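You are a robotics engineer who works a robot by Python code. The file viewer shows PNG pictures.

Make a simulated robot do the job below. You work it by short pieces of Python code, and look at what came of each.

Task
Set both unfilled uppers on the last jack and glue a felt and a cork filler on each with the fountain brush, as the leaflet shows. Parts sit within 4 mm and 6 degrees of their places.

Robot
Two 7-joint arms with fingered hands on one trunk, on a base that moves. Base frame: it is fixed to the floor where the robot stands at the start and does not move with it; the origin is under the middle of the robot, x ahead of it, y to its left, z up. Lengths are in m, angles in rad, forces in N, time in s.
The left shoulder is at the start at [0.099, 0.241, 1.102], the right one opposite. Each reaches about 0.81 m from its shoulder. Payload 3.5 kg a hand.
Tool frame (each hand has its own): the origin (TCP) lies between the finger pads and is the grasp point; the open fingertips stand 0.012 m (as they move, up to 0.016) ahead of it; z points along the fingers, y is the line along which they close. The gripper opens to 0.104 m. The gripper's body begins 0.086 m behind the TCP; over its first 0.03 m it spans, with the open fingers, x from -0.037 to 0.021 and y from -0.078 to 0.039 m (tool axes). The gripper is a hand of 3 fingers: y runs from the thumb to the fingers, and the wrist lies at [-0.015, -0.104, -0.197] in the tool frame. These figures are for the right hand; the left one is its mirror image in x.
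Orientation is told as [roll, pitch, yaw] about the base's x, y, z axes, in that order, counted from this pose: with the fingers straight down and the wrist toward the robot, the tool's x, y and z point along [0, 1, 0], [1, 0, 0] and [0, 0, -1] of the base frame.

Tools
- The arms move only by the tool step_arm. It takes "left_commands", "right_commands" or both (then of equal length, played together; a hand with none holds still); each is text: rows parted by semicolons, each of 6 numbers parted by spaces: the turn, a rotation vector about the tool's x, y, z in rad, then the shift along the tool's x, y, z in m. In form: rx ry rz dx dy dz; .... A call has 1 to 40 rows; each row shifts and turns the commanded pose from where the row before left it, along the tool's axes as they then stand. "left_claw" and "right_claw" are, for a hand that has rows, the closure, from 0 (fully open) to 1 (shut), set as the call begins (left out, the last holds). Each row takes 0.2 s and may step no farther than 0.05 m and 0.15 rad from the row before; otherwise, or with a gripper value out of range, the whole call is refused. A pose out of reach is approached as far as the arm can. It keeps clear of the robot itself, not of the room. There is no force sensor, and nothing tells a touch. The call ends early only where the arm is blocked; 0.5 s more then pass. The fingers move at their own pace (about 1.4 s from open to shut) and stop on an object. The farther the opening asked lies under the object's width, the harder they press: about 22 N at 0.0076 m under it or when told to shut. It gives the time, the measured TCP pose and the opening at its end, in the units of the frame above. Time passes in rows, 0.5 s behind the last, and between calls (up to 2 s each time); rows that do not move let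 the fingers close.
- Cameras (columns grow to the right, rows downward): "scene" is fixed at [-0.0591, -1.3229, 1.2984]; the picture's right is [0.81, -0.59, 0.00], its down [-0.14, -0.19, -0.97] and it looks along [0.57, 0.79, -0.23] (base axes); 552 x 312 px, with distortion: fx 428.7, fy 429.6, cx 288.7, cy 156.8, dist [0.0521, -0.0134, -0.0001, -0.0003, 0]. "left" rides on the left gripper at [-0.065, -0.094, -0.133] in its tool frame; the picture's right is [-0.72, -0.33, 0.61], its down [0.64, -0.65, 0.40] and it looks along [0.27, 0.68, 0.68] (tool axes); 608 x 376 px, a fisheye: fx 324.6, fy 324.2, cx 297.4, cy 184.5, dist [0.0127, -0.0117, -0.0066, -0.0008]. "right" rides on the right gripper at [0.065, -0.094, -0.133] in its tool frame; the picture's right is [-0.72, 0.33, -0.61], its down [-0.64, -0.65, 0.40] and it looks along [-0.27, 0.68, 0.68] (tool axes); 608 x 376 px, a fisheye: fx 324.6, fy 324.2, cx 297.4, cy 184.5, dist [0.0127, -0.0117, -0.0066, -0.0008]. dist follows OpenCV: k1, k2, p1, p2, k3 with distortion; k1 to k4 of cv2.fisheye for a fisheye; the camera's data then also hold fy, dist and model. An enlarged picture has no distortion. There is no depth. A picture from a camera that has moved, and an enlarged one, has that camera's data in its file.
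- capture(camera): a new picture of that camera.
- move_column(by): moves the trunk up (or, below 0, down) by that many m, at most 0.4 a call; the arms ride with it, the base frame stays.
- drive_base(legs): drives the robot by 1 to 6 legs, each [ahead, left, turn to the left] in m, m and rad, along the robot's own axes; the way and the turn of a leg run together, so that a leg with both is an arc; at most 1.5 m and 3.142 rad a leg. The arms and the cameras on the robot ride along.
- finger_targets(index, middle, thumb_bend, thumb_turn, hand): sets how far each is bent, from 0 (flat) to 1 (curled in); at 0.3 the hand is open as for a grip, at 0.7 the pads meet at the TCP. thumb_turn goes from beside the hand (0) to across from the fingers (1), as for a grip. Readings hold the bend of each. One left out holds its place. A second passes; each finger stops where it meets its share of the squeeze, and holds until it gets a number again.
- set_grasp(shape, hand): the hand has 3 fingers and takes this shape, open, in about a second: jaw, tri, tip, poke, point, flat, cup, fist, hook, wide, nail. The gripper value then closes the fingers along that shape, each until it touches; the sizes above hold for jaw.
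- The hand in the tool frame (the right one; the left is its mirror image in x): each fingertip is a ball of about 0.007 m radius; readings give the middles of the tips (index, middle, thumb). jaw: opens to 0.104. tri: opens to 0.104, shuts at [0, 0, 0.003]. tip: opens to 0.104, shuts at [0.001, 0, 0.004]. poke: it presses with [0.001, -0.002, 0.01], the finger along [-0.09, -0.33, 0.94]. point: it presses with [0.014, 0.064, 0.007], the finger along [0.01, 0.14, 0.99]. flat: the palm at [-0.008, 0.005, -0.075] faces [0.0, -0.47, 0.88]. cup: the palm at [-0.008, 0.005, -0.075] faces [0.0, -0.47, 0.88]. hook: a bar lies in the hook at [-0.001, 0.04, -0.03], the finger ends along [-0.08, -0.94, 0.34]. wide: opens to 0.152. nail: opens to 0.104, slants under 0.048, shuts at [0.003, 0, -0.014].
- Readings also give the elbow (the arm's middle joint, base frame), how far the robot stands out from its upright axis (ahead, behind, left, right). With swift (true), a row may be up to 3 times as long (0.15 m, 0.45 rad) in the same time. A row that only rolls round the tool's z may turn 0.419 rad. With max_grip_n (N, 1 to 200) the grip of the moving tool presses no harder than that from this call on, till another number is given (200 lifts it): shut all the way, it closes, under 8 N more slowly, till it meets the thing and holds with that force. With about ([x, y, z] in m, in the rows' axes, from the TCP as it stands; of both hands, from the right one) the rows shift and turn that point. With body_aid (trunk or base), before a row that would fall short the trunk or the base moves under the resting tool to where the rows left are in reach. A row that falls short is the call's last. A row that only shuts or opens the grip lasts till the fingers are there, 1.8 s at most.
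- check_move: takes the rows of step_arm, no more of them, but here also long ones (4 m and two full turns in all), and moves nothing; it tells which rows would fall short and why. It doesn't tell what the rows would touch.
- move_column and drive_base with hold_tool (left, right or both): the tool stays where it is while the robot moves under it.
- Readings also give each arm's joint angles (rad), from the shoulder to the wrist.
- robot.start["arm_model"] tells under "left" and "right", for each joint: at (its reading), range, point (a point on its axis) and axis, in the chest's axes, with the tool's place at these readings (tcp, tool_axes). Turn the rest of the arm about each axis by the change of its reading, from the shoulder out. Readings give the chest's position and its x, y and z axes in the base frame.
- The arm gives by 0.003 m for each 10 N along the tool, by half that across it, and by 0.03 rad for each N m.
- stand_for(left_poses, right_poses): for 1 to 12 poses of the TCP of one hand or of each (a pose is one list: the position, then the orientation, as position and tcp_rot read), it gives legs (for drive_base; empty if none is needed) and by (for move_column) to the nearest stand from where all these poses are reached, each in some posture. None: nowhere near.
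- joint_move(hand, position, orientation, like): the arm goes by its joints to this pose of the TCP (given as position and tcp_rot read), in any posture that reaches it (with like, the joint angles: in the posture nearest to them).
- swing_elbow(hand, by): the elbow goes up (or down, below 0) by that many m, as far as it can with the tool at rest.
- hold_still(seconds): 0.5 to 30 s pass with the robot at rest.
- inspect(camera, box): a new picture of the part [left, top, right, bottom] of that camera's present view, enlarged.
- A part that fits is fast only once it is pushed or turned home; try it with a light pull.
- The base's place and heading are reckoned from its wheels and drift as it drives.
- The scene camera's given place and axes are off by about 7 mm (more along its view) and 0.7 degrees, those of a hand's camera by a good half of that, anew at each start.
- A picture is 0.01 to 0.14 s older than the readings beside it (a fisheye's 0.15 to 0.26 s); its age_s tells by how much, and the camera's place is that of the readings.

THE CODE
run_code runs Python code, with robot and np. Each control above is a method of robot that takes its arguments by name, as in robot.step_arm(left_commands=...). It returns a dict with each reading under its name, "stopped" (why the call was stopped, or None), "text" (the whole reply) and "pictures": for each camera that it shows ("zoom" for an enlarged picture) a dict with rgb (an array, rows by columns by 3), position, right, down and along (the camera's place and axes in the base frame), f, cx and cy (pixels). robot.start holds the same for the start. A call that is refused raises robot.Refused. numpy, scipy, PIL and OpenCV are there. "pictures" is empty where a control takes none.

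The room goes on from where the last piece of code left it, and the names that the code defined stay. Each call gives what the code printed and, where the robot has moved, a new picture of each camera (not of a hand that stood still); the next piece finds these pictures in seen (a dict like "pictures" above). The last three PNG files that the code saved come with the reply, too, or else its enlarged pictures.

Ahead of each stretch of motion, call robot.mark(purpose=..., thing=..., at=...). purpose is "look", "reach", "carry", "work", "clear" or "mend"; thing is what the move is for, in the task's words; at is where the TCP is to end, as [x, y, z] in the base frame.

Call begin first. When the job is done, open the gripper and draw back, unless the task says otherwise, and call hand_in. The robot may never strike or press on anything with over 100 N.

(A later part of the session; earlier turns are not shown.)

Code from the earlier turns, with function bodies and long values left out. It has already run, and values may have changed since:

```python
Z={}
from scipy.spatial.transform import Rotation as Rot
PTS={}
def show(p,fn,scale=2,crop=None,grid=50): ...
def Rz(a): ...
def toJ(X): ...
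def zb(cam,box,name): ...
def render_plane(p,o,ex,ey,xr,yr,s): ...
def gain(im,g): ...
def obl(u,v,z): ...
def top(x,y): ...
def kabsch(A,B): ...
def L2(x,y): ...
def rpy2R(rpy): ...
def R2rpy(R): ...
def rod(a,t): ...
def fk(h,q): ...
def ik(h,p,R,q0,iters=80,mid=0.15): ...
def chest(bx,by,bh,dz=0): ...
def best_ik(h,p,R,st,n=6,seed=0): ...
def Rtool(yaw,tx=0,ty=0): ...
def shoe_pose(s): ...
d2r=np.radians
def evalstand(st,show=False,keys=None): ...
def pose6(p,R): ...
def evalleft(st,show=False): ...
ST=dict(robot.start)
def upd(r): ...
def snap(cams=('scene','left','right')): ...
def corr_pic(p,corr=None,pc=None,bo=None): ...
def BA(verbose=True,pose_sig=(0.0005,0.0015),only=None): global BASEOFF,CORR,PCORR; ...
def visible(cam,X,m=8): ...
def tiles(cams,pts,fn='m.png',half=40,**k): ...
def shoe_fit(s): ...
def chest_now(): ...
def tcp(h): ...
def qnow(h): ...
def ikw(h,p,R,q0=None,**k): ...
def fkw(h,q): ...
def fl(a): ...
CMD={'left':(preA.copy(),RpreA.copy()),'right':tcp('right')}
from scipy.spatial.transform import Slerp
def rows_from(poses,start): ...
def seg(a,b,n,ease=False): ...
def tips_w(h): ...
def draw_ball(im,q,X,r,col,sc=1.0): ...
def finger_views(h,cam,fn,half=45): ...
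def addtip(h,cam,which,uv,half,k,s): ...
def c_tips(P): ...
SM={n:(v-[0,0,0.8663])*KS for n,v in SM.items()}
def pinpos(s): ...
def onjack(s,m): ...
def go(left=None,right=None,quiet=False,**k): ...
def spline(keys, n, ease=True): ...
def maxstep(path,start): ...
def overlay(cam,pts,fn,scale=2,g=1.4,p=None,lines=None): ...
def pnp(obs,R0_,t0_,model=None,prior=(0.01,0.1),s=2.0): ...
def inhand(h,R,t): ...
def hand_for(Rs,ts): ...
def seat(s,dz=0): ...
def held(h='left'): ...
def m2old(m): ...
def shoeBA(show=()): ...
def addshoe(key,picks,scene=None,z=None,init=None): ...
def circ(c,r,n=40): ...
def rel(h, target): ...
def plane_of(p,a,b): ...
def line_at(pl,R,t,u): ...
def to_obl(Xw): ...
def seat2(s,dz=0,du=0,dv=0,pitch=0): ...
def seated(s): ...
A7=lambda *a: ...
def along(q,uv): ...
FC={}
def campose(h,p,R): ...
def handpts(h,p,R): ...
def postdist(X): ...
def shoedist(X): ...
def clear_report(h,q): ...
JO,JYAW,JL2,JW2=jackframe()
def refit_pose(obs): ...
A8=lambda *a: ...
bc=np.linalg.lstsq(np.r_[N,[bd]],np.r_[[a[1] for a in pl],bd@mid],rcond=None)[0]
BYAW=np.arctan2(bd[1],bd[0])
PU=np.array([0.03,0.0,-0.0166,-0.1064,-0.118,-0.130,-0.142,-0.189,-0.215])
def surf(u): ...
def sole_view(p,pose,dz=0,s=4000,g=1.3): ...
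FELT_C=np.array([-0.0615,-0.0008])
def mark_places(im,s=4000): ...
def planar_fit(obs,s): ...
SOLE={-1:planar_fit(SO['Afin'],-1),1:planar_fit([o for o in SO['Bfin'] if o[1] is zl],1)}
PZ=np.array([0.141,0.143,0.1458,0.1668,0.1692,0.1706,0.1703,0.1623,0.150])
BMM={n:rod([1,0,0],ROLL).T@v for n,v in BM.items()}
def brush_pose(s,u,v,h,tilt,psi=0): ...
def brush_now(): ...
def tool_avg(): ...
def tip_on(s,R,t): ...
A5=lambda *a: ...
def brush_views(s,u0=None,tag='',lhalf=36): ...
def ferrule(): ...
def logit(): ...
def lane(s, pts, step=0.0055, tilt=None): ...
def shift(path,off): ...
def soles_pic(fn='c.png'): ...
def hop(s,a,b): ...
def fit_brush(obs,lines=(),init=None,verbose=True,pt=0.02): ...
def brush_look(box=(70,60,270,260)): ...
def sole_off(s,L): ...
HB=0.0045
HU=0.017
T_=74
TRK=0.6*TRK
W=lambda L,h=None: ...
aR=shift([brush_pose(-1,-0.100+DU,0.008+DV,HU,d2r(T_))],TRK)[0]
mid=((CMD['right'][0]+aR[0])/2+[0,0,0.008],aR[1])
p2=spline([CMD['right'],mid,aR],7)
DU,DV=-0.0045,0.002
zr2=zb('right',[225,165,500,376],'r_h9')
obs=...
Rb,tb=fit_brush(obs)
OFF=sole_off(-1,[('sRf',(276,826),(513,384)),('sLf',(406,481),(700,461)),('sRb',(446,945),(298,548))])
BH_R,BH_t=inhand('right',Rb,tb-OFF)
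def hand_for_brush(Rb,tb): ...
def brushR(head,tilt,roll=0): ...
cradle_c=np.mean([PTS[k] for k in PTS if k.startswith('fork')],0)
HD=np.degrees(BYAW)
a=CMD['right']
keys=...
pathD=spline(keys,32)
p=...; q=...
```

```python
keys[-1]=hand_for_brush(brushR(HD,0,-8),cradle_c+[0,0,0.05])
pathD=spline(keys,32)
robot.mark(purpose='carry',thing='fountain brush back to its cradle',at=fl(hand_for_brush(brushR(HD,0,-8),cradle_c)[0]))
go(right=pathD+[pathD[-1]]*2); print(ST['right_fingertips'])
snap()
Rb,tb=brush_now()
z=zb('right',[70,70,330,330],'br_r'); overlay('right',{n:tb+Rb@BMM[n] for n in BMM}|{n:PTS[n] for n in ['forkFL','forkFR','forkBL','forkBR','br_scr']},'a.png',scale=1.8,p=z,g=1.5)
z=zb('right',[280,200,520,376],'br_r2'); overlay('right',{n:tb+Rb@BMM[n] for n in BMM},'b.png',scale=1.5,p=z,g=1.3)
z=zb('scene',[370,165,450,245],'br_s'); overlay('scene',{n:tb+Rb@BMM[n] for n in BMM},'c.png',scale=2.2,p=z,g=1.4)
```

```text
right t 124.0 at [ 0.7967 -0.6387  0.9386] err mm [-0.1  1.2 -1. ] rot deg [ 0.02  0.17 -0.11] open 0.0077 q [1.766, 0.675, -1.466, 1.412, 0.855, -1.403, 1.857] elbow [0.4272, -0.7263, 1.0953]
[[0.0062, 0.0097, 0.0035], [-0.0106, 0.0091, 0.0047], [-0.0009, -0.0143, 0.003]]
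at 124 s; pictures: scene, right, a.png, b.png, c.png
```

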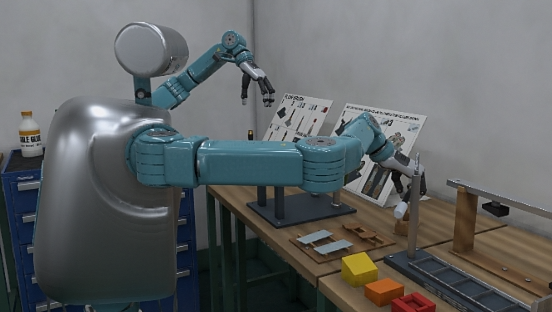

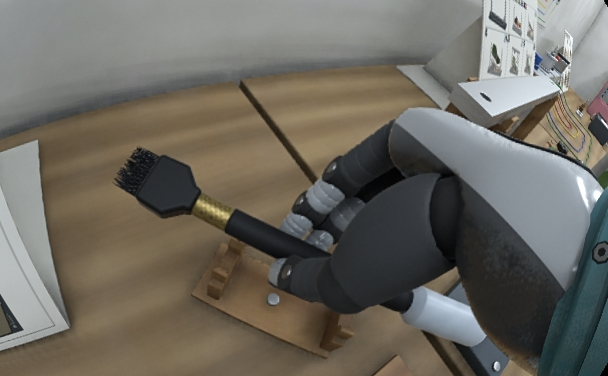

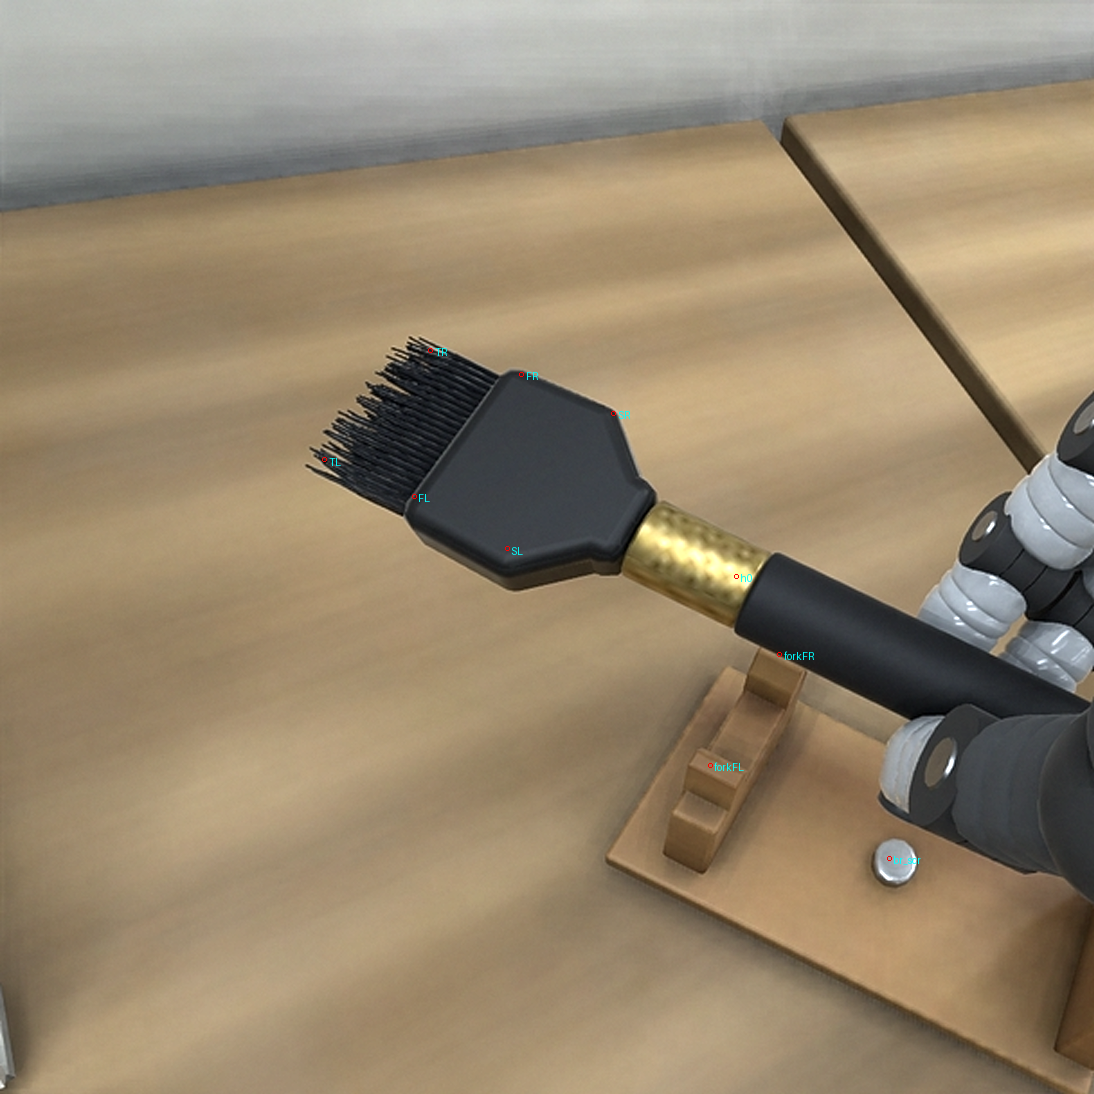

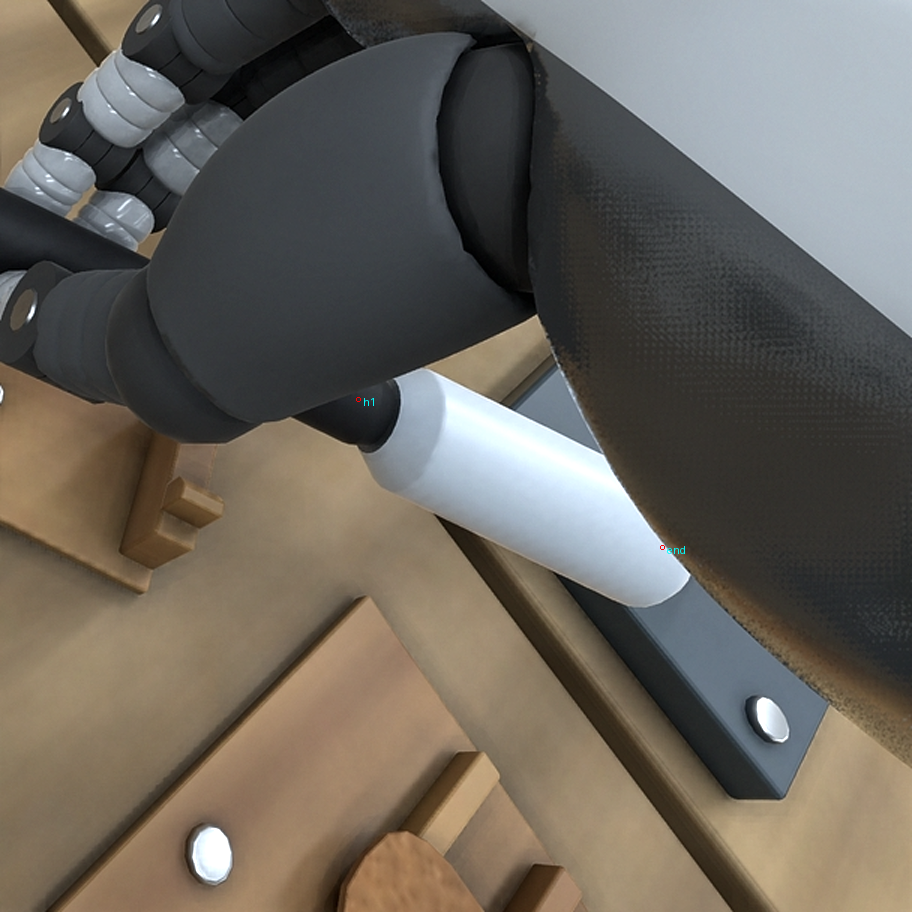

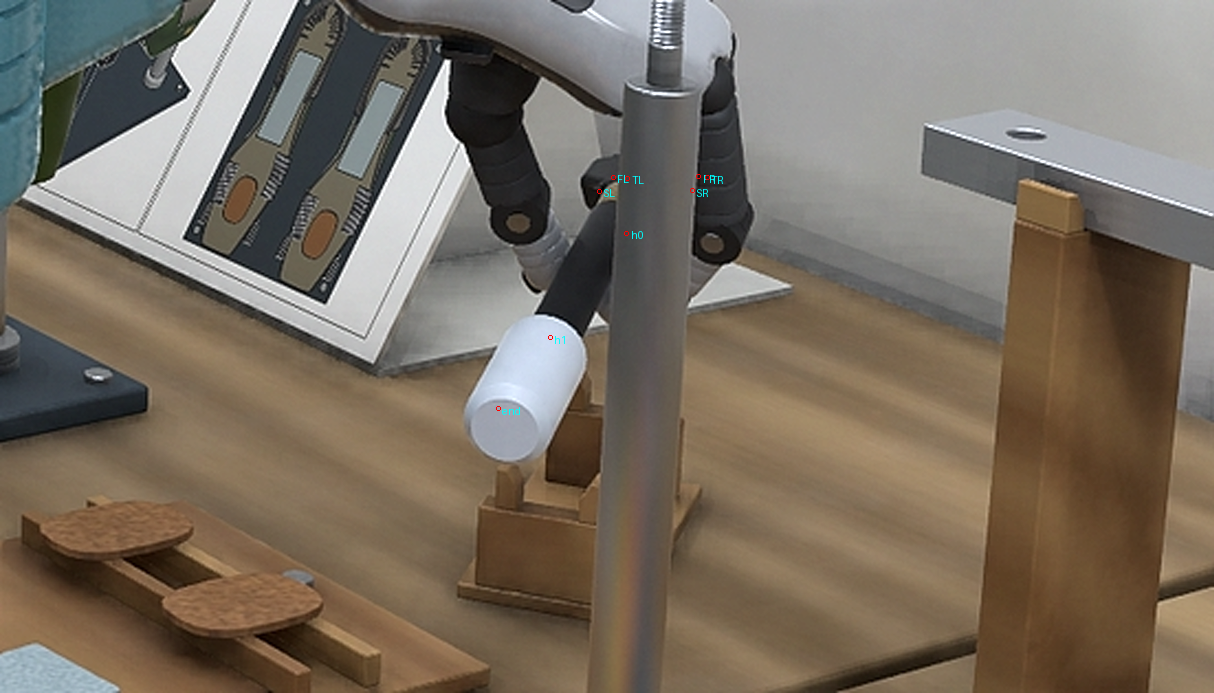

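```python
import inspect as _i
print(BMM)
print(cradle_c,HD)
print(tcp('right'))
```

```text
{'FL': array([0.0989, 0.0134, 0.005 ]), 'FR': array([ 0.0989, -0.0134,  0.005 ]), 'SL': array([0.0824, 0.0144, 0.005 ]), 'SR': array([ 0.0824, -0.0144,  0.005 ]), 'TL': array([0.1164, 0.0126, 0.    ]), 'TR': array([ 0.1164, -0.0126,  0.    ]), 'h0': array([0.0515, 0.    , 0.    ]), 'h1': array([-0.0565,  0.    ,  0.    ]), 'end': array([-0.1203,  0.    ,  0.    ])}
[ 0.7882 -0.6451  0.8872] 27.702165170211526
(array([ 0.7967, -0.6387,  0.9386]), array([[ 0.8251,  0.4615,  0.3258],
       [ 0.4204, -0.8869,  0.1915],
       [ 0.3773, -0.021 , -0.9258]]))
at 124 s; pictures: none, as the robot has not moved
```

```python
def un(u,v,s): return ((u+0.5)/s-0.5,(v+0.5)/s-0.5)
obs=[(n,Z['br_r'],un(u,v,1.8),0.0004) for n,(u,v) in dict(FL=(411,509),FR=(512,372),SL=(512,572),SR=(612,410),TL=(306,464),TR=(420,338),h0=(756,594)).items()]
obs+=[('h1',Z['br_r2'],un(378,415,1.5),0.001),('end',Z['br_s'],un(505,430,2.2),0.002)]
Rb,tb=fit_brush(obs)
print(tb,Rb[:,0],np.degrees(np.arctan2(Rb[1,0],Rb[0,0])),np.degrees(np.arcsin(Rb[2,0])),Rb[:,1])
R_,t_=brush_now(); print(t_,R_[:,0],R_[:,1])
snap()
pts={n:Rb@v+tb for n,v in BMM.items()}
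hd=np.array([np.cos(d2r(HD)),np.sin(d2r(HD)),0]); lt=np.array([-hd[1],hd[0],0])
for a in (-1,1):
    for b in (-1,1): pts['p%d%d'%(a,b)]=cradle_c+hd*0.045*a+lt*0.0137*b+[0,0,0.0043]
overlay('right',pts,'a.png',scale=2)
overlay('scene',pts,'b.png',scale=2)
```

```text
in hand t [-13.2  -2.4  -6.4] axis [ 0.947 -0.042  0.317] row [-0.119 -0.966  0.228] tip tool [96.2 -7.2 30.2] max res 1.8
 pad at 21.0 from axis [-0.5 13.   3.3] 13.4
 pad at 5.5 from axis [-2.6 11.8  9.4] 15.3
 pad at 15.1 from axis [ -2.  -11.2   4.6] 12.3
[ 0.7826 -0.6433  0.9396] [0.8659 0.496  0.0648] 29.80452725020616 3.7152107223435014 [-0.4697  0.8508 -0.2358]
[ 0.7881 -0.6439  0.9362] [ 0.8862  0.4632 -0.0025] [-0.4591  0.8777 -0.1376]
at 124 s; pictures: a.png, b.png
```

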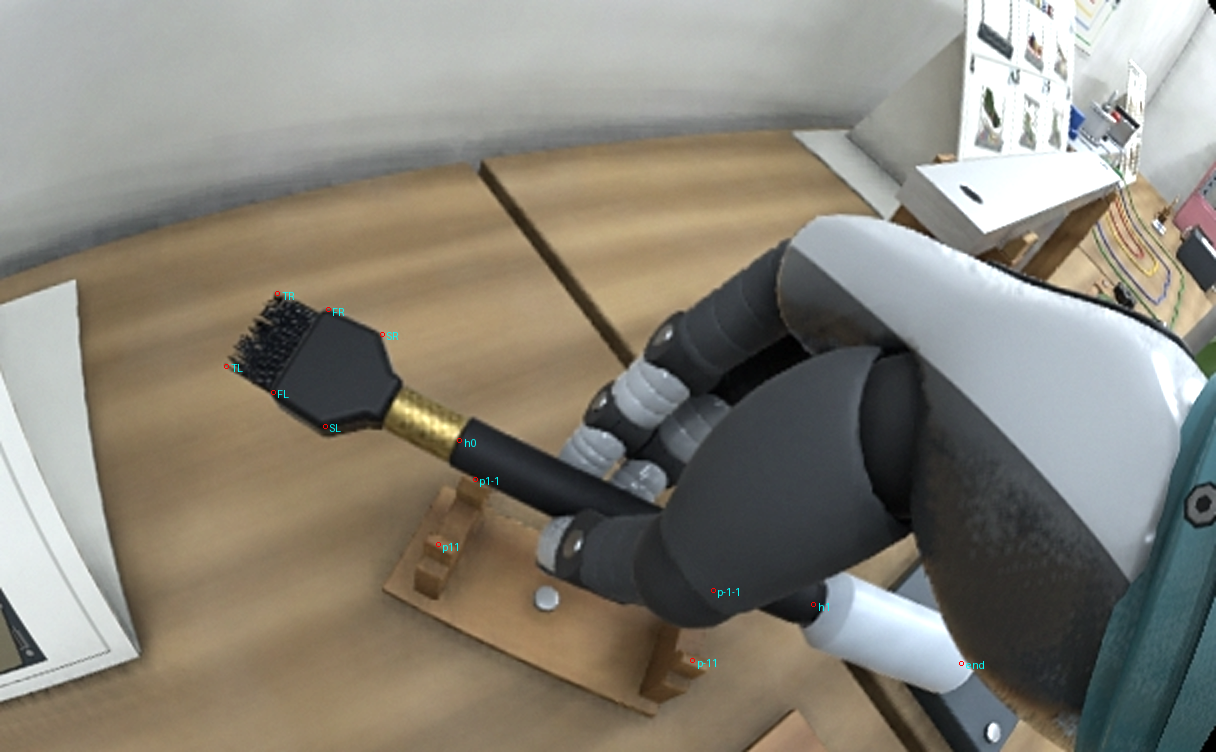

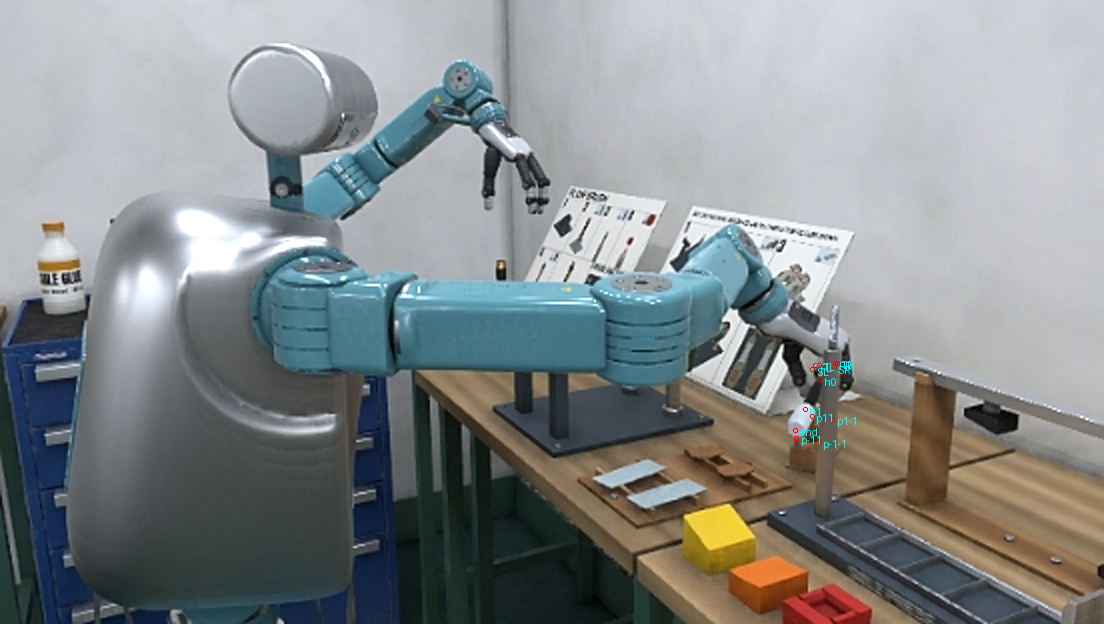

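```python
z=zb('right',[180,220,370,370],'cr')
overlay('right',{k:v for k,v in pts.items() if k[0]=='p'}|{'scr':PTS['br_scr']},'a.png',scale=1.6,p=z,g=1.8)
z=zb('scene',[380,160,440,245],'cr_s')
overlay('scene',pts,'b.png',scale=1.8,p=z,g=1.5)
print(PTS['br_scr'])
```

```text
[ 0.7929 -0.6427  0.8561]
at 124 s; pictures: a.png, b.png
```

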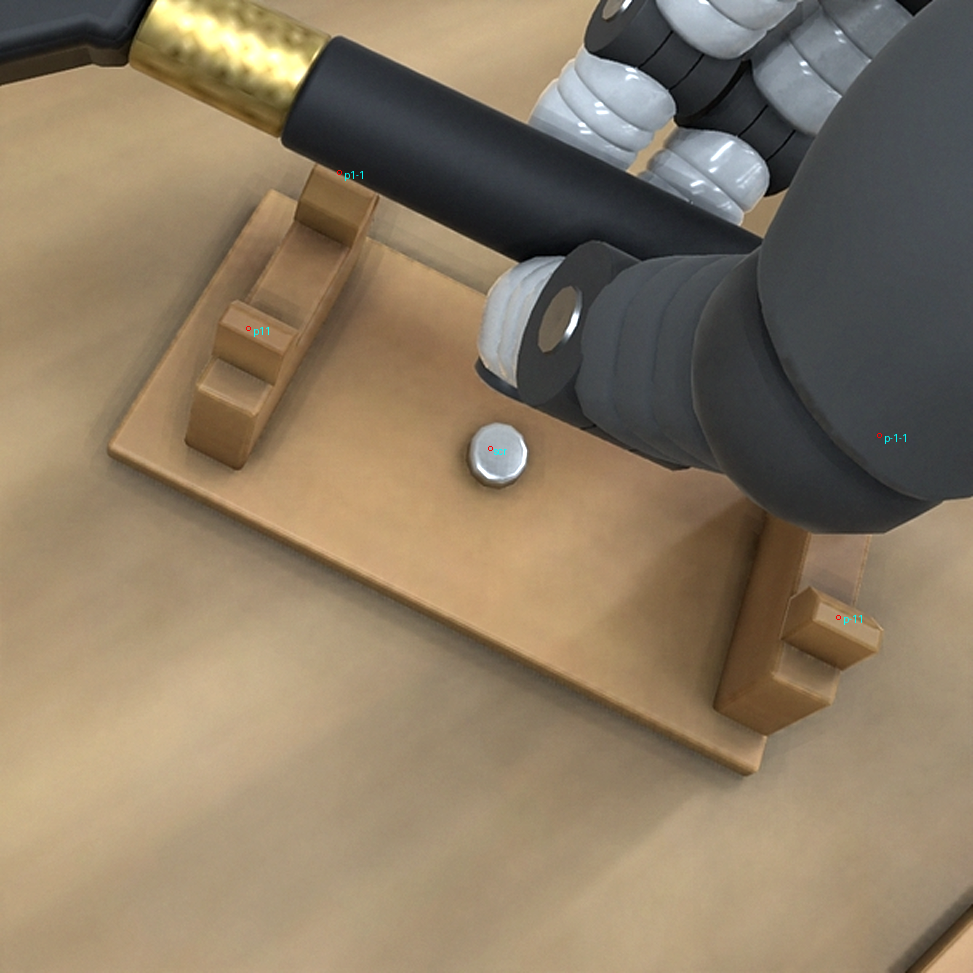

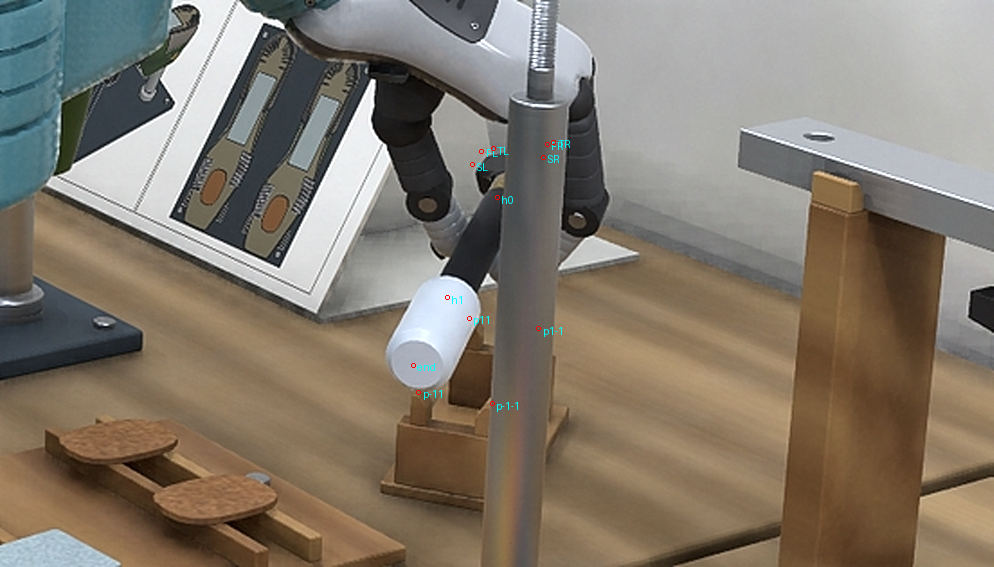

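```python
BH_R,BH_t=inhand('right',Rb,tb)
T=hand_for_brush(brushR(HD+0.5,-0.8,-12),cradle_c+[0,0,0.0005])
print(T[0],np.degrees(R2rpy(T[1])),CMD['right'][0],np.degrees(R2rpy(CMD['right'][1])))
mid=(T[0]+[0,0,0.018],T[1])
path=spline([CMD['right'],mid,T],6,ease='out')+[T]
print(robot.check_move(right_commands=rows_from(path,CMD['right']))['text'])
print([ (R_*1000).round(1) for R_ in [T[0]+T[1]@np.array(f) for f in ST['right_fingertips']]])
```

```text
[ 0.8023 -0.6409  0.8859] [ 19.1915   2.7475 -64.1493] [ 0.7968 -0.6399  0.9396] [ 22.3151   1.11   -62.399 ]
every row is in reach
right fingertips at the last pose, as now bent (base frame): [[0.812, -0.647, 0.884], [0.797, -0.653, 0.876], [0.795, -0.628, 0.883]]
[array([ 812.9, -646.5,  884.1]), array([ 798.5, -652.4,  877.5]), array([ 796.2, -627.8,  883.4])]
at 124 s; pictures: scene
```

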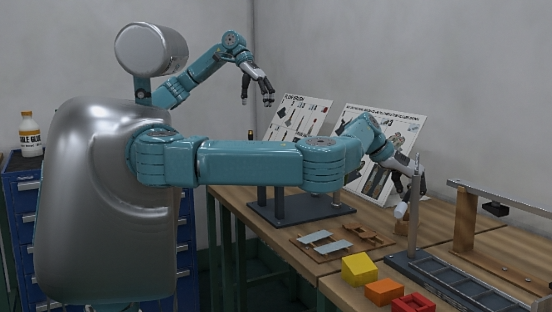

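```python
robot.mark(purpose='carry',thing='fountain brush',at=[round(float(x),4) for x in T[0]])
go(right=path)
snap(('scene','right'))
z=zb('scene',[380,160,440,245],'cr_s'); show(gain(z['rgb'],1.5),'a.png',1.6)
z=zb('right',[90,120,500,370],'cr'); show(gain(z['rgb'],1.6),'b.png',1.6)
```

```text
right t 125.6 at [ 0.8013 -0.6408  0.8872] err mm [-1.   0.1  1.3] rot deg [-0.23 -0.18 -0.37] open 0.0068 q [1.696, 0.611, -1.508, 1.295, 0.841, -1.354, 1.871] elbow [0.4368, -0.7111, 1.0802]
at 126 s; pictures: scene, right, a.png, b.png
```

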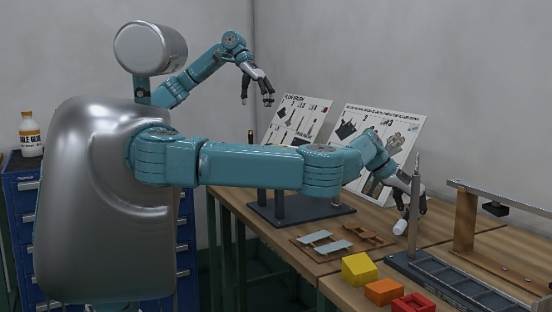

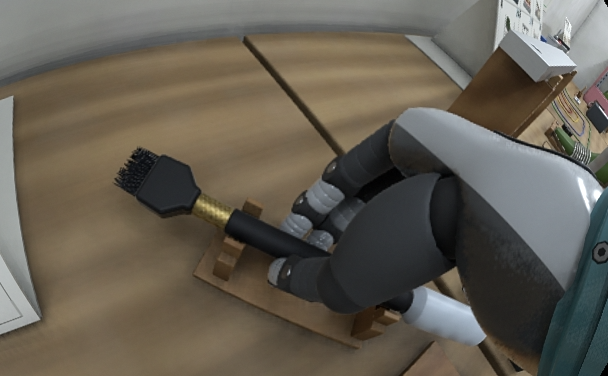

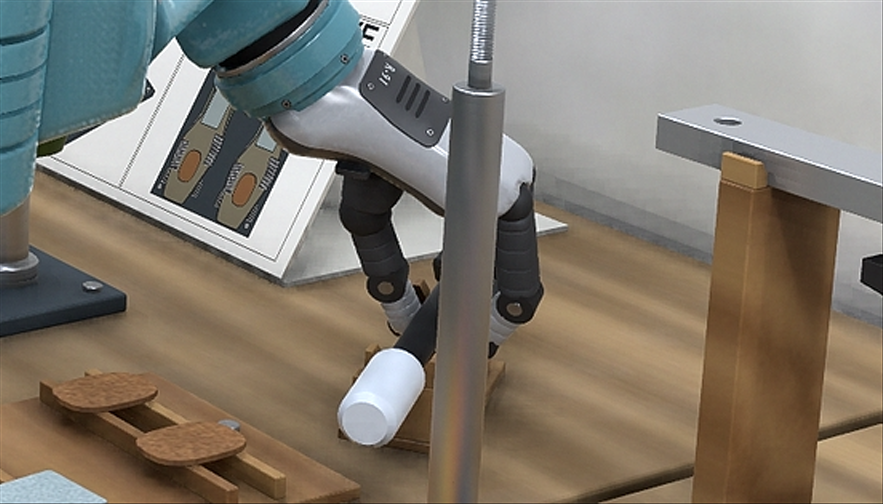

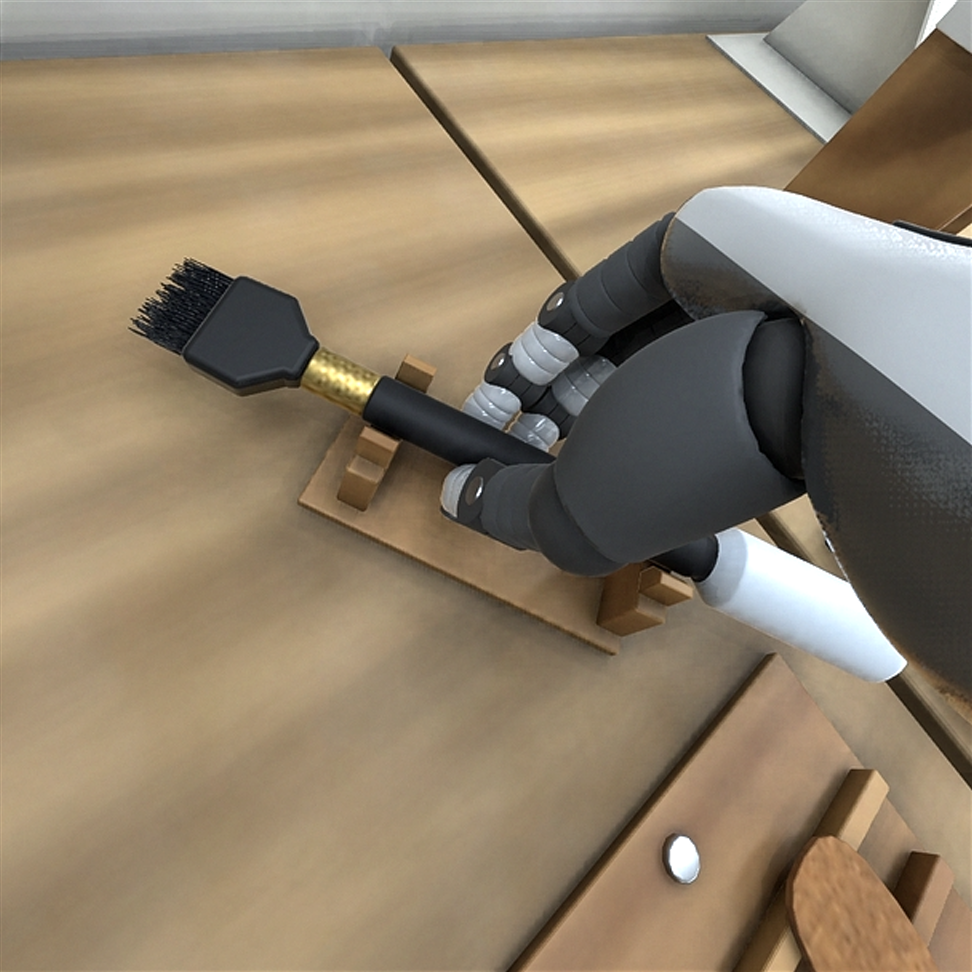

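```python
print(FC)
print({k:v for k,v in PTS.items() if k.startswith('rk') or k.startswith('scr')})
print(SM)
print(JYAW,SOLE)
soles_pic()
```

```text
{'1a': array([ 0.5822, -0.5532,  0.8686]), '1b': array([ 0.5844, -0.5888,  0.8686]), '1c': array([ 0.4937, -0.594 ,  0.868 ]), '1d': array([ 0.4914, -0.5593,  0.8682]), '2a': array([ 0.5832, -0.6261,  0.8686]), '2b': array([ 0.5816, -0.6619,  0.8681]), '2c': array([ 0.4908, -0.6573,  0.8681]), '2d': array([ 0.4927, -0.6222,  0.8682])}
{'rk_farL': array([ 0.713 , -0.5545,  0.854 ]), 'rk_nearL': array([ 0.4946, -0.5236,  0.8545]), 'rk_scrFar': array([ 0.6912, -0.6212,  0.8581]), 'rk_scrNear': array([ 0.4967, -0.5952,  0.8584]), 'scr_farL': array([ 0.7816, -0.2846,  0.8622]), 'scr_farR': array([ 0.7565, -0.4691,  0.8622]), 'scr_nearL': array([ 0.5493, -0.2532,  0.8622]), 'scr_nearR': array([ 0.5246, -0.4377,  0.8621])}
{'sRb': array([-0.113 , -0.0197,  0.1686]), 'sRf': array([-0.1557, -0.0241,  0.1683]), 'sLb': array([-0.1373,  0.0203,  0.1724]), 'sLf': array([-0.1784,  0.0187,  0.1648]), 'wR': array([-0.0604, -0.0225,  0.156 ]), 'wL': array([-0.0608,  0.018 ,  0.1565]), 'tL': array([-0.208 ,  0.0153,  0.1569]), 'tR': array([-0.2098, -0.0135,  0.1603]), 'spot': array([-0.1717, -0.0018,  0.1703]), 'cc': array([-0.0507, -0.0325,  0.1187]), 'pR1i': array([-0.004 , -0.0123,  0.1425]), 'pR1o': array([-0.0038, -0.0232,  0.1416]), 'pL1i': array([-0.0042,  0.0126,  0.1431]), 'pL1o': array([-0.004 ,  0.0239,  0.1432]), 'pRbi': array([ 0.0163, -0.0046,  0.1445]), 'pRbo': array([ 0.0264, -0.0091,  0.1407]), 'pLbi': array([0.0173, 0.0036, 0.1453]), 'pLbo': array([0.027 , 0.0074, 0.1465]), 'dot': array([ 0.0003, -0.0223,  0.082 ]), 'riv': array([-0.0232, -0.0241,  0.0928])}
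-0.1342388445032468 {-1: (array([[ 0.9922,  0.1245,  0.    ],
       [-0.1245,  0.9922,  0.    ],
       [ 0.    ,  0.    ,  1.    ]]), array([ 0.734 , -0.4318,  0.8666])), 1: (array([[ 0.9906,  0.137 ,  0.    ],
       [-0.137 ,  0.9906,  0.    ],
       [ 0.    ,  0.    ,  1.    ]]), array([ 0.7494, -0.3163,  0.8665]))}
at 126 s; pictures: c.png
```

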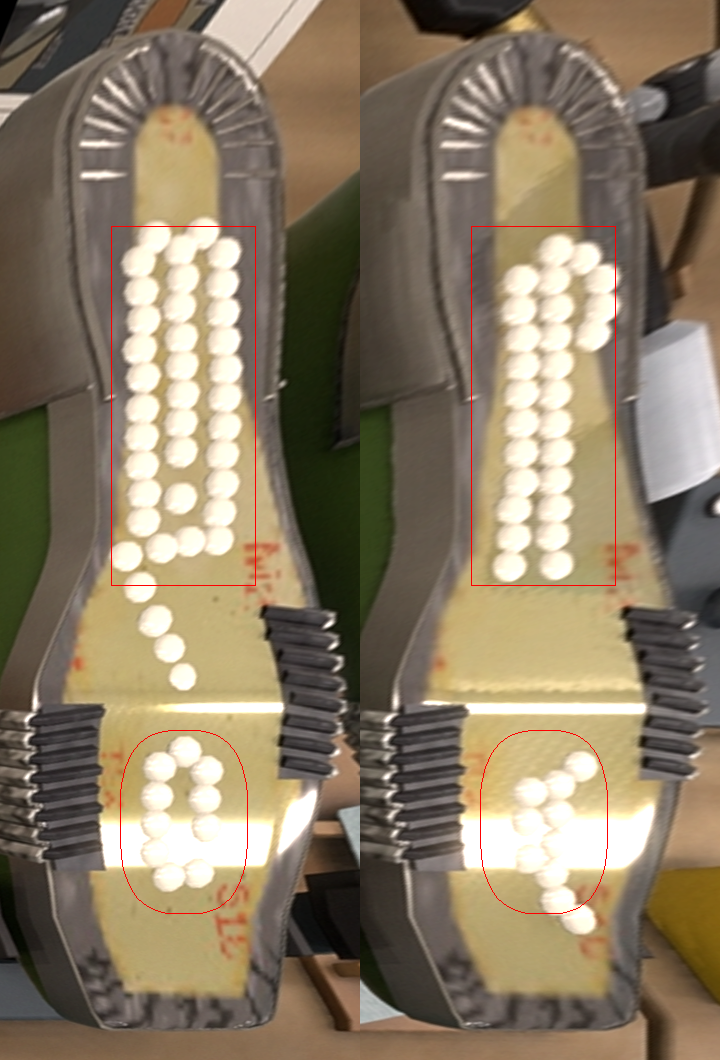

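```python
def place_pose(s,C,h=0):
    R,t=SOLE[s]; return R@np.array([C[0],C[1],surf(C[0])+h])+t
def syaw(s): return np.arctan2(SOLE[s][0][1,0],SOLE[s][0][0,0])
F1=np.mean([FC['1'+c] for c in 'abcd'],0); F2=np.mean([FC['2'+c] for c in 'abcd'],0)
print(F1,F2, PU, PZ)
for sg in (1,-1):
    q=qnow('right')
    for nm,p,R in [('f1',F1+[0,0,0.004],Rtool(d2r(3.6+90*sg))),('pL',place_pose(1,FELT_C,0.008),Rtool(syaw(1)+sg*np.pi/2,0,d2r(13*sg))),('f2',F2+[0,0,0.004],Rtool(d2r(-2.8+90*sg))),('pR',place_pose(-1,FELT_C,0.008),Rtool(syaw(-1)+sg*np.pi/2,0,d2r(13*sg)))]:
        q,err,mg,P=ikw('right',p,R,q)
        print(sg,nm,np.round(q,2),np.round(err,4),np.round(mg,2),clear_report('right',q),'toolz',R[:,2].round(2))
print(robot.start['arm_model']['right'])
```

```text
[ 0.5379 -0.5738  0.8683] [ 0.5371 -0.6418  0.8683] [ 0.03    0.     -0.0166 -0.1064 -0.118  -0.13   -0.142  -0.189  -0.215 ] [0.141  0.143  0.1458 0.1668 0.1692 0.1706 0.1703 0.1623 0.15  ]
1 f1 [ 1.43  1.12 -1.23  1.85  2.   -1.33 -1.12] 0.0 0.67 tcp [ 0.538 -0.574  0.872] elbow [ 0.31 -0.8   1.06] post 0.063 shoes 0.054 toolz [ 0.  0. -1.]
1 pL [ 1.86  0.01 -1.14  0.77  1.9  -1.58 -0.66] 0.0 0.42 tcp [ 0.688 -0.309  1.031] elbow [ 0.5  -0.54  1.13] post 0.212 shoes 0.007 toolz [-0.22  0.03 -0.97]
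1 f2 [ 1.24  1.21 -0.99  1.75  2.   -1.42 -1.2 ] 0.0 0.59 tcp [ 0.537 -0.642  0.872] elbow [ 0.28 -0.81  1.05] post 0.033 shoes 0.120 toolz [ 0.  0. -1.]
1 pR [ 1.83  0.34 -1.17  1.01  2.01 -1.65 -0.72] 0.0 0.36 tcp [ 0.673 -0.425  1.031] elbow [ 0.48 -0.64  1.13] post 0.138 shoes 0.008 toolz [-0.22  0.03 -0.97]
-1 f1 [ 2.11  0.63 -2.06  2.15  1.44 -1.8   2.84] 0.0 0.17 tcp [ 0.538 -0.574  0.872] elbow [ 0.42 -0.71  1.17] post 0.150 shoes -0.015 toolz [ 0.  0. -1.]
-1 pL [ 2.21 -0.31 -1.96  0.56  1.88 -2.01  2.29] 0.0935 0.0 tcp [ 0.697 -0.359  1.034] elbow [ 0.47 -0.44  1.21] post 0.324 shoes -0.008 toolz [-0.22  0.03 -0.97]
-1 f2 [ 2.06  0.85 -2.01  2.12  1.33 -1.87  2.71] 0.0 0.14 tcp [ 0.537 -0.642  0.872] elbow [ 0.38 -0.76  1.15] post 0.106 shoes 0.041 toolz [ 0.  0. -1.]
-1 pR [ 2.25 -0.27 -2.27  0.61  2.07 -2.01  2.08] 0.0314 0.0 tcp [ 0.689 -0.417  1.025] elbow [ 0.47 -0.46  1.21] post 0.276 shoes -0.001 toolz [-0.22  0.03 -0.97]
{'at': [0.943, 2.20592, -0.19129, 1.98426, 2.13698, -1.25559, 0.23422], 'range': [[-1.15192, 2.96706], [-0.40143, 2.56563], [-2.56563, 2.56563], [0.03491, 2.51327], [-2.86234, 2.86234], [-2.00713, 2.00713], [-3.00197, 3.00197]], 'point': [[0.02, -0.1735, 0.0], [0.02, -0.2405, 0.0], [-0.0234, -0.3134, 0.0315], [-0.1047, -0.4865, 0.1253], [-0.0349, -0.4894, 0.1877], [0.1231, -0.4477, 0.2833], [0.165, -0.4477, 0.2478]], 'axis': [[0.0, -1.0, 0.0], [-0.5873, 0.0, -0.8093], [-0.4802, -0.805, 0.3485], [-0.5279, 0.5825, 0.618], [0.8344, 0.2202, 0.5053], [0.1497, -0.9728, 0.1767], [0.763, -0.0001, -0.6464]], 'slides': [False, False, False, False, False, False, False], 'tcp': [0.2684, -0.4326, 0.1139], 'tool_axes': [[0.0004, 1.0, 0.0004], [0.9754, -0.0005, 0.2203], [0.2203, 0.0003, -0.9754]]}
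at 126 s; pictures: none, as the robot has not moved
```

```python
S=CMD['right']
RF1=Rtool(d2r(93.6))
k1=(S[0]+[0,0,0.035],S[1])
k2=(np.array([0.755,-0.625,0.945]),Rtool(d2r(-42),d2r(0),d2r(-10)))
k2=(np.array([0.755,-0.625,0.945]),Slerp([0,1],Rot.from_matrix([S[1],Rtool(d2r(-20))]))(0.55).as_matrix())
k3=(np.array([0.655,-0.600,0.945]),Rtool(d2r(20)))
k4=(np.array([0.56,-0.578,0.935]),Rtool(d2r(78)))
k5=(F1+[0,0,0.040],RF1)
path=[S]*3+spline([S,k1,k2,k3,k4,k5],26)+[k5]
print(maxstep(path,S) if maxstep.__code__.co_argcount>1 else maxstep([S]+path))
print(robot.check_move(right_commands=rows_from(path,S))['text'])
q=qnow('right')
for p,R in path[::2]:
    q,err,mg,P=ikw('right',p,R,q); print(np.round(np.degrees(R2rpy(R))),np.round(q,2),round(mg,2),clear_report('right',q))
```

```text
(np.float64(0.01736404526548141), np.float64(0.15564164195687816))
every row is in reach
right fingertips at the last pose, as now bent (base frame): [[0.529, -0.564, 0.904], [0.548, -0.564, 0.903], [0.537, -0.588, 0.905]]
[ 19.   3. -64.] [ 1.6   0.6  -1.35  1.28  0.75 -1.4   1.8 ] 0.6 tcp [ 0.802 -0.641  0.886] elbow [ 0.43 -0.71  1.06] post 0.085 shoes 0.054
[ 19.   3. -64.] [ 1.58  0.59 -1.3   1.28  0.73 -1.42  1.79] 0.59 tcp [ 0.802 -0.641  0.886] elbow [ 0.43 -0.7   1.05] post 0.086 shoes 0.054
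[ 19.   3. -64.] [ 1.66  0.6  -1.34  1.29  0.79 -1.46  1.77] 0.55 tcp [ 0.802 -0.641  0.92 ] elbow [ 0.44 -0.71  1.08] post 0.085 shoes 0.060
[ 17.   2. -59.] [ 1.72  0.63 -1.39  1.35  0.85 -1.45  1.71] 0.55 tcp [ 0.793 -0.638  0.934] elbow [ 0.43 -0.71  1.09] post 0.085 shoes 0.059
[ 12.  -0. -47.] [ 1.77  0.72 -1.44  1.5   0.92 -1.44  1.53] 0.57 tcp [ 0.766 -0.628  0.944] elbow [ 0.42 -0.73  1.1 ] post 0.090 shoes 0.053
[  5.  -1. -30.] [ 1.78  0.8  -1.43  1.62  0.97 -1.38  1.26] 0.62 tcp [ 0.74  -0.621  0.945] elbow [ 0.4  -0.75  1.1 ] post 0.095 shoes 0.049
[  2.  -1. -14.] [ 1.75  0.88 -1.38  1.73  1.05 -1.32  0.98] 0.69 tcp [ 0.714 -0.614  0.945] elbow [ 0.38 -0.77  1.1 ] post 0.097 shoes 0.057
[ 0. -0.  2.] [ 1.69  0.97 -1.31  1.82  1.16 -1.24  0.7 ] 0.69 tcp [ 0.686 -0.607  0.945] elbow [ 0.35 -0.78  1.09] post 0.092 shoes 0.075
[-0.  0. 18.] [ 1.63  1.05 -1.23  1.87  1.32 -1.18  0.38] 0.64 tcp [ 0.659 -0.601  0.945] elbow [ 0.33 -0.79  1.08] post 0.086 shoes 0.094
[ 0. -0. 34.] [ 1.56  1.11 -1.15  1.89  1.52 -1.16  0.03] 0.62 tcp [ 0.631 -0.594  0.944] elbow [ 0.32 -0.8   1.08] post 0.083 shoes 0.080
[ 0. -0. 50.] [ 1.5   1.13 -1.08  1.89  1.71 -1.2  -0.3 ] 0.62 tcp [ 0.604 -0.588  0.942] elbow [ 0.31 -0.8   1.07] post 0.077 shoes 0.066
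[ 0. -0. 65.] [ 1.45  1.13 -1.03  1.88  1.84 -1.28 -0.57] 0.63 tcp [ 0.58  -0.582  0.939] elbow [ 0.31 -0.8   1.07] post 0.071 shoes 0.058
[ 0. -0. 77.] [ 1.44  1.12 -1.03  1.87  1.94 -1.36 -0.78] 0.65 tcp [ 0.561 -0.578  0.935] elbow [ 0.31 -0.8   1.06] post 0.068 shoes 0.054
[-0.  0. 87.] [ 1.43  1.11 -1.05  1.86  1.99 -1.41 -0.94] 0.6 tcp [ 0.547 -0.575  0.923] elbow [ 0.31 -0.8   1.06] post 0.065 shoes 0.053
[ 0.  0. 94.] [ 1.42  1.1  -1.09  1.85  2.01 -1.43 -1.05] 0.57 tcp [ 0.538 -0.574  0.908] elbow [ 0.31 -0.8   1.06] post 0.064 shoes 0.053
at 126 s; pictures: scene
```

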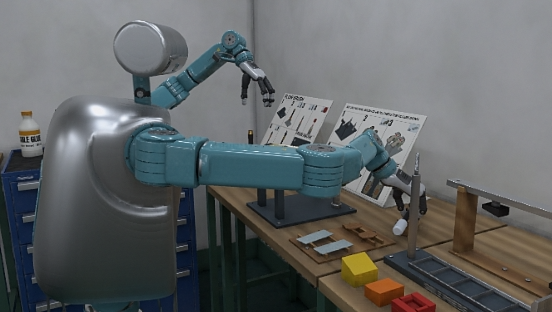

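```python
robot.mark(purpose='clear',thing='fountain brush',at=[round(float(x),4) for x in k1[0]])
go(right=[S]*3+seg(S,(S[0]+[0,0,0.030],S[1]),3,'in'),right_claw=0.5)
S2=CMD['right']
path=spline([S2,(np.array([0.757,-0.625,0.945]),k2[1]),k3,k4,k5],26,ease='out')+[k5]
print(maxstep(path,S2) if maxstep.__code__.co_argcount>1 else maxstep([S2]+path))
snap(('scene','right'))
z=zb('right',[90,120,500,370],'cr'); show(gain(z['rgb'],1.6),'b.png',1.4)
```

```text
right t 128.5 at [ 0.8014 -0.641   0.9151] err mm [-0.9 -0.1 -0.8] rot deg [-0.23 -0.18 -0.37] open 0.0512 q [1.738, 0.613, -1.48, 1.3, 0.867, -1.403, 1.836] elbow [0.4363, -0.7094, 1.0873]
(np.float64(0.019409582902843708), np.float64(0.14447657610197637))
at 128 s; pictures: scene, right, b.png
```

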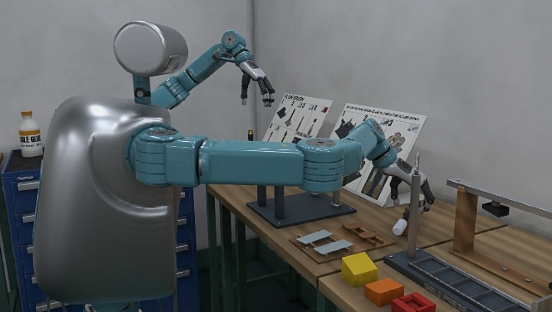

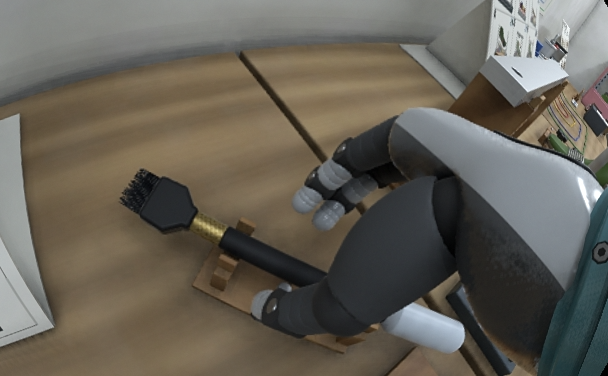

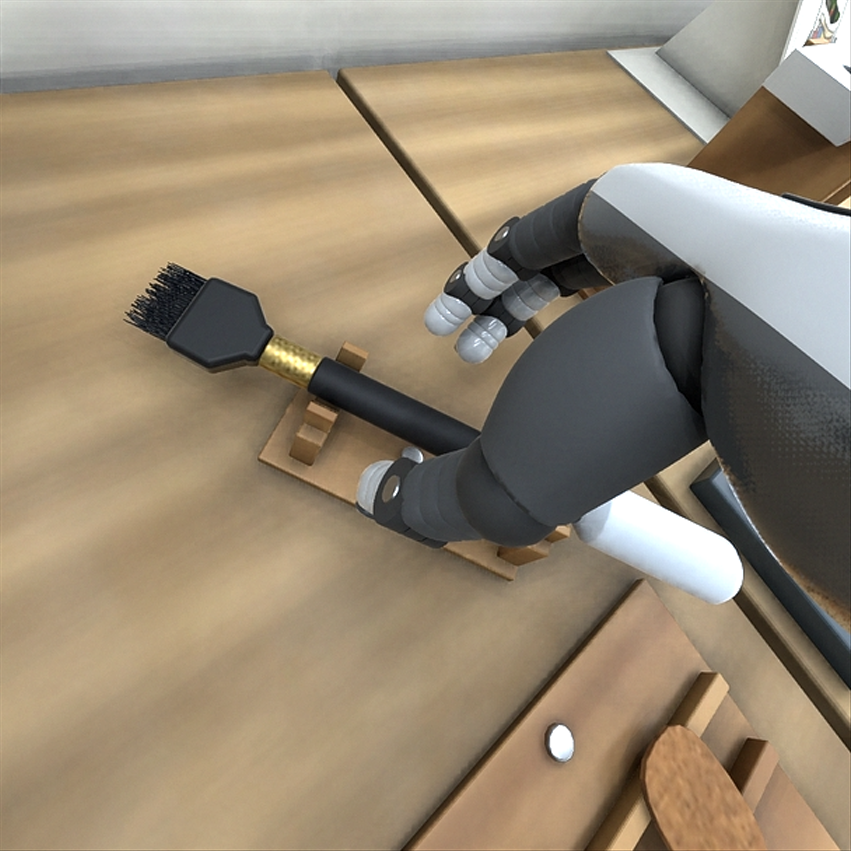

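```python
robot.mark(purpose='reach',thing='felt filler',at=[round(float(x),4) for x in F1+[0,0,0.004]])
path=spline([S2,(S2[0]+[-0.008,0.002,0.016],S2[1]),(np.array([0.757,-0.625,0.947]),k2[1]),k3,k4,k5],28,ease='out')+[k5]
print(maxstep(path,S2) if maxstep.__code__.co_argcount>1 else maxstep([S2]+path))
go(right=path)
snap(('scene','right'))
print(ST['right_fingertips'])
overlay('right',FC|{k:PTS[k] for k in ('rk_scrFar','rk_scrNear')},'a.png',scale=2)
```

```text
(np.float64(0.025958836748827912), np.float64(0.18691647473645706))
Traceback (most recent call last):
  File "code115", line 4, in <module>
    go(right=path)
    ~~^^^^^^^^^^^^
  File "code36", line 13, in go
    r=upd(robot.step_arm(**k))
          ~~~~~~~~~~~~~~^^^^^
Refused: row 3 steps farther than a row can; nothing moved
at 128 s; pictures: scene
```

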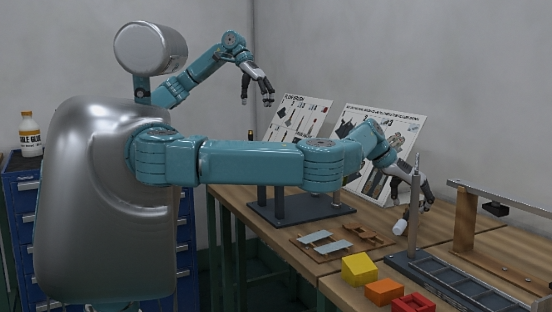

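```python
def retime(keys,vt=0.03,vr=0.135,start=0.45,end=0.3,ramp=3):
    # dense smooth path, then rows spaced under the step limits with a soft start and end
    D=[keys[0]]+spline(keys,400,ease=False)
    P=np.array([d[0] for d in D]); Rs=Rot.from_matrix([d[1] for d in D])
    c=np.r_[0,np.cumsum(np.maximum(np.linalg.norm(np.diff(P,axis=0),axis=1)/vt,(Rs[:-1].inv()*Rs[1:]).magnitude()/vr))]
    for n in range(2,60):
        i=np.arange(n); w=np.minimum(1,np.minimum(start+(1-start)*i/ramp,end+(1-end)*(n-1-i)/ramp))
        if w.sum()>=c[-1]: break
    x=np.cumsum(w)/w.sum()*c[-1]; idx=np.interp(x,c,np.arange(len(D)))
    sl=Slerp(np.arange(len(D)),Rs)
    out=[(np.array([np.interp(j,np.arange(len(D)),P[:,k]) for k in range(3)]),sl(min(j,len(D)-1)).as_matrix()) for j in idx]
    out[-1]=keys[-1]; return out
ms=lambda path,S:(maxstep(path,S) if maxstep.__code__.co_argcount>1 else maxstep([S]+path))
path=retime([S2,(S2[0]+[-0.008,0.002,0.016],S2[1]),(np.array([0.757,-0.625,0.947]),k2[1]),k3,k4,k5],vt=0.025,vr=0.14)+[k5]
print(len(path),ms(path,S2))
go(right=path)
snap(('scene','right'))
print(ST['right_fingertips'])
overlay('right',FC|{k:PTS[k] for k in ('rk_scrFar','rk_scrNear')},'a.png',scale=2)
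```

```text
25 (np.float64(0.015373942038638313), np.float64(0.13680349349501966))
right t 133.6 at [ 0.5377 -0.5736  0.908 ] err mm [-0.2  0.2 -0.3] rot deg [ 0.16  0.12 -0.15] open 0.0512 q [1.662, 1.14, -1.393, 1.857, 2.107, -1.328, -1.105] elbow [0.3108, -0.8065, 1.0867]
[[0.0065, 0.0328, 0.0038], [-0.0115, 0.0327, 0.0038], [-0.0009, -0.034, 0.0034]]
at 134 s; pictures: scene, right, a.png
```

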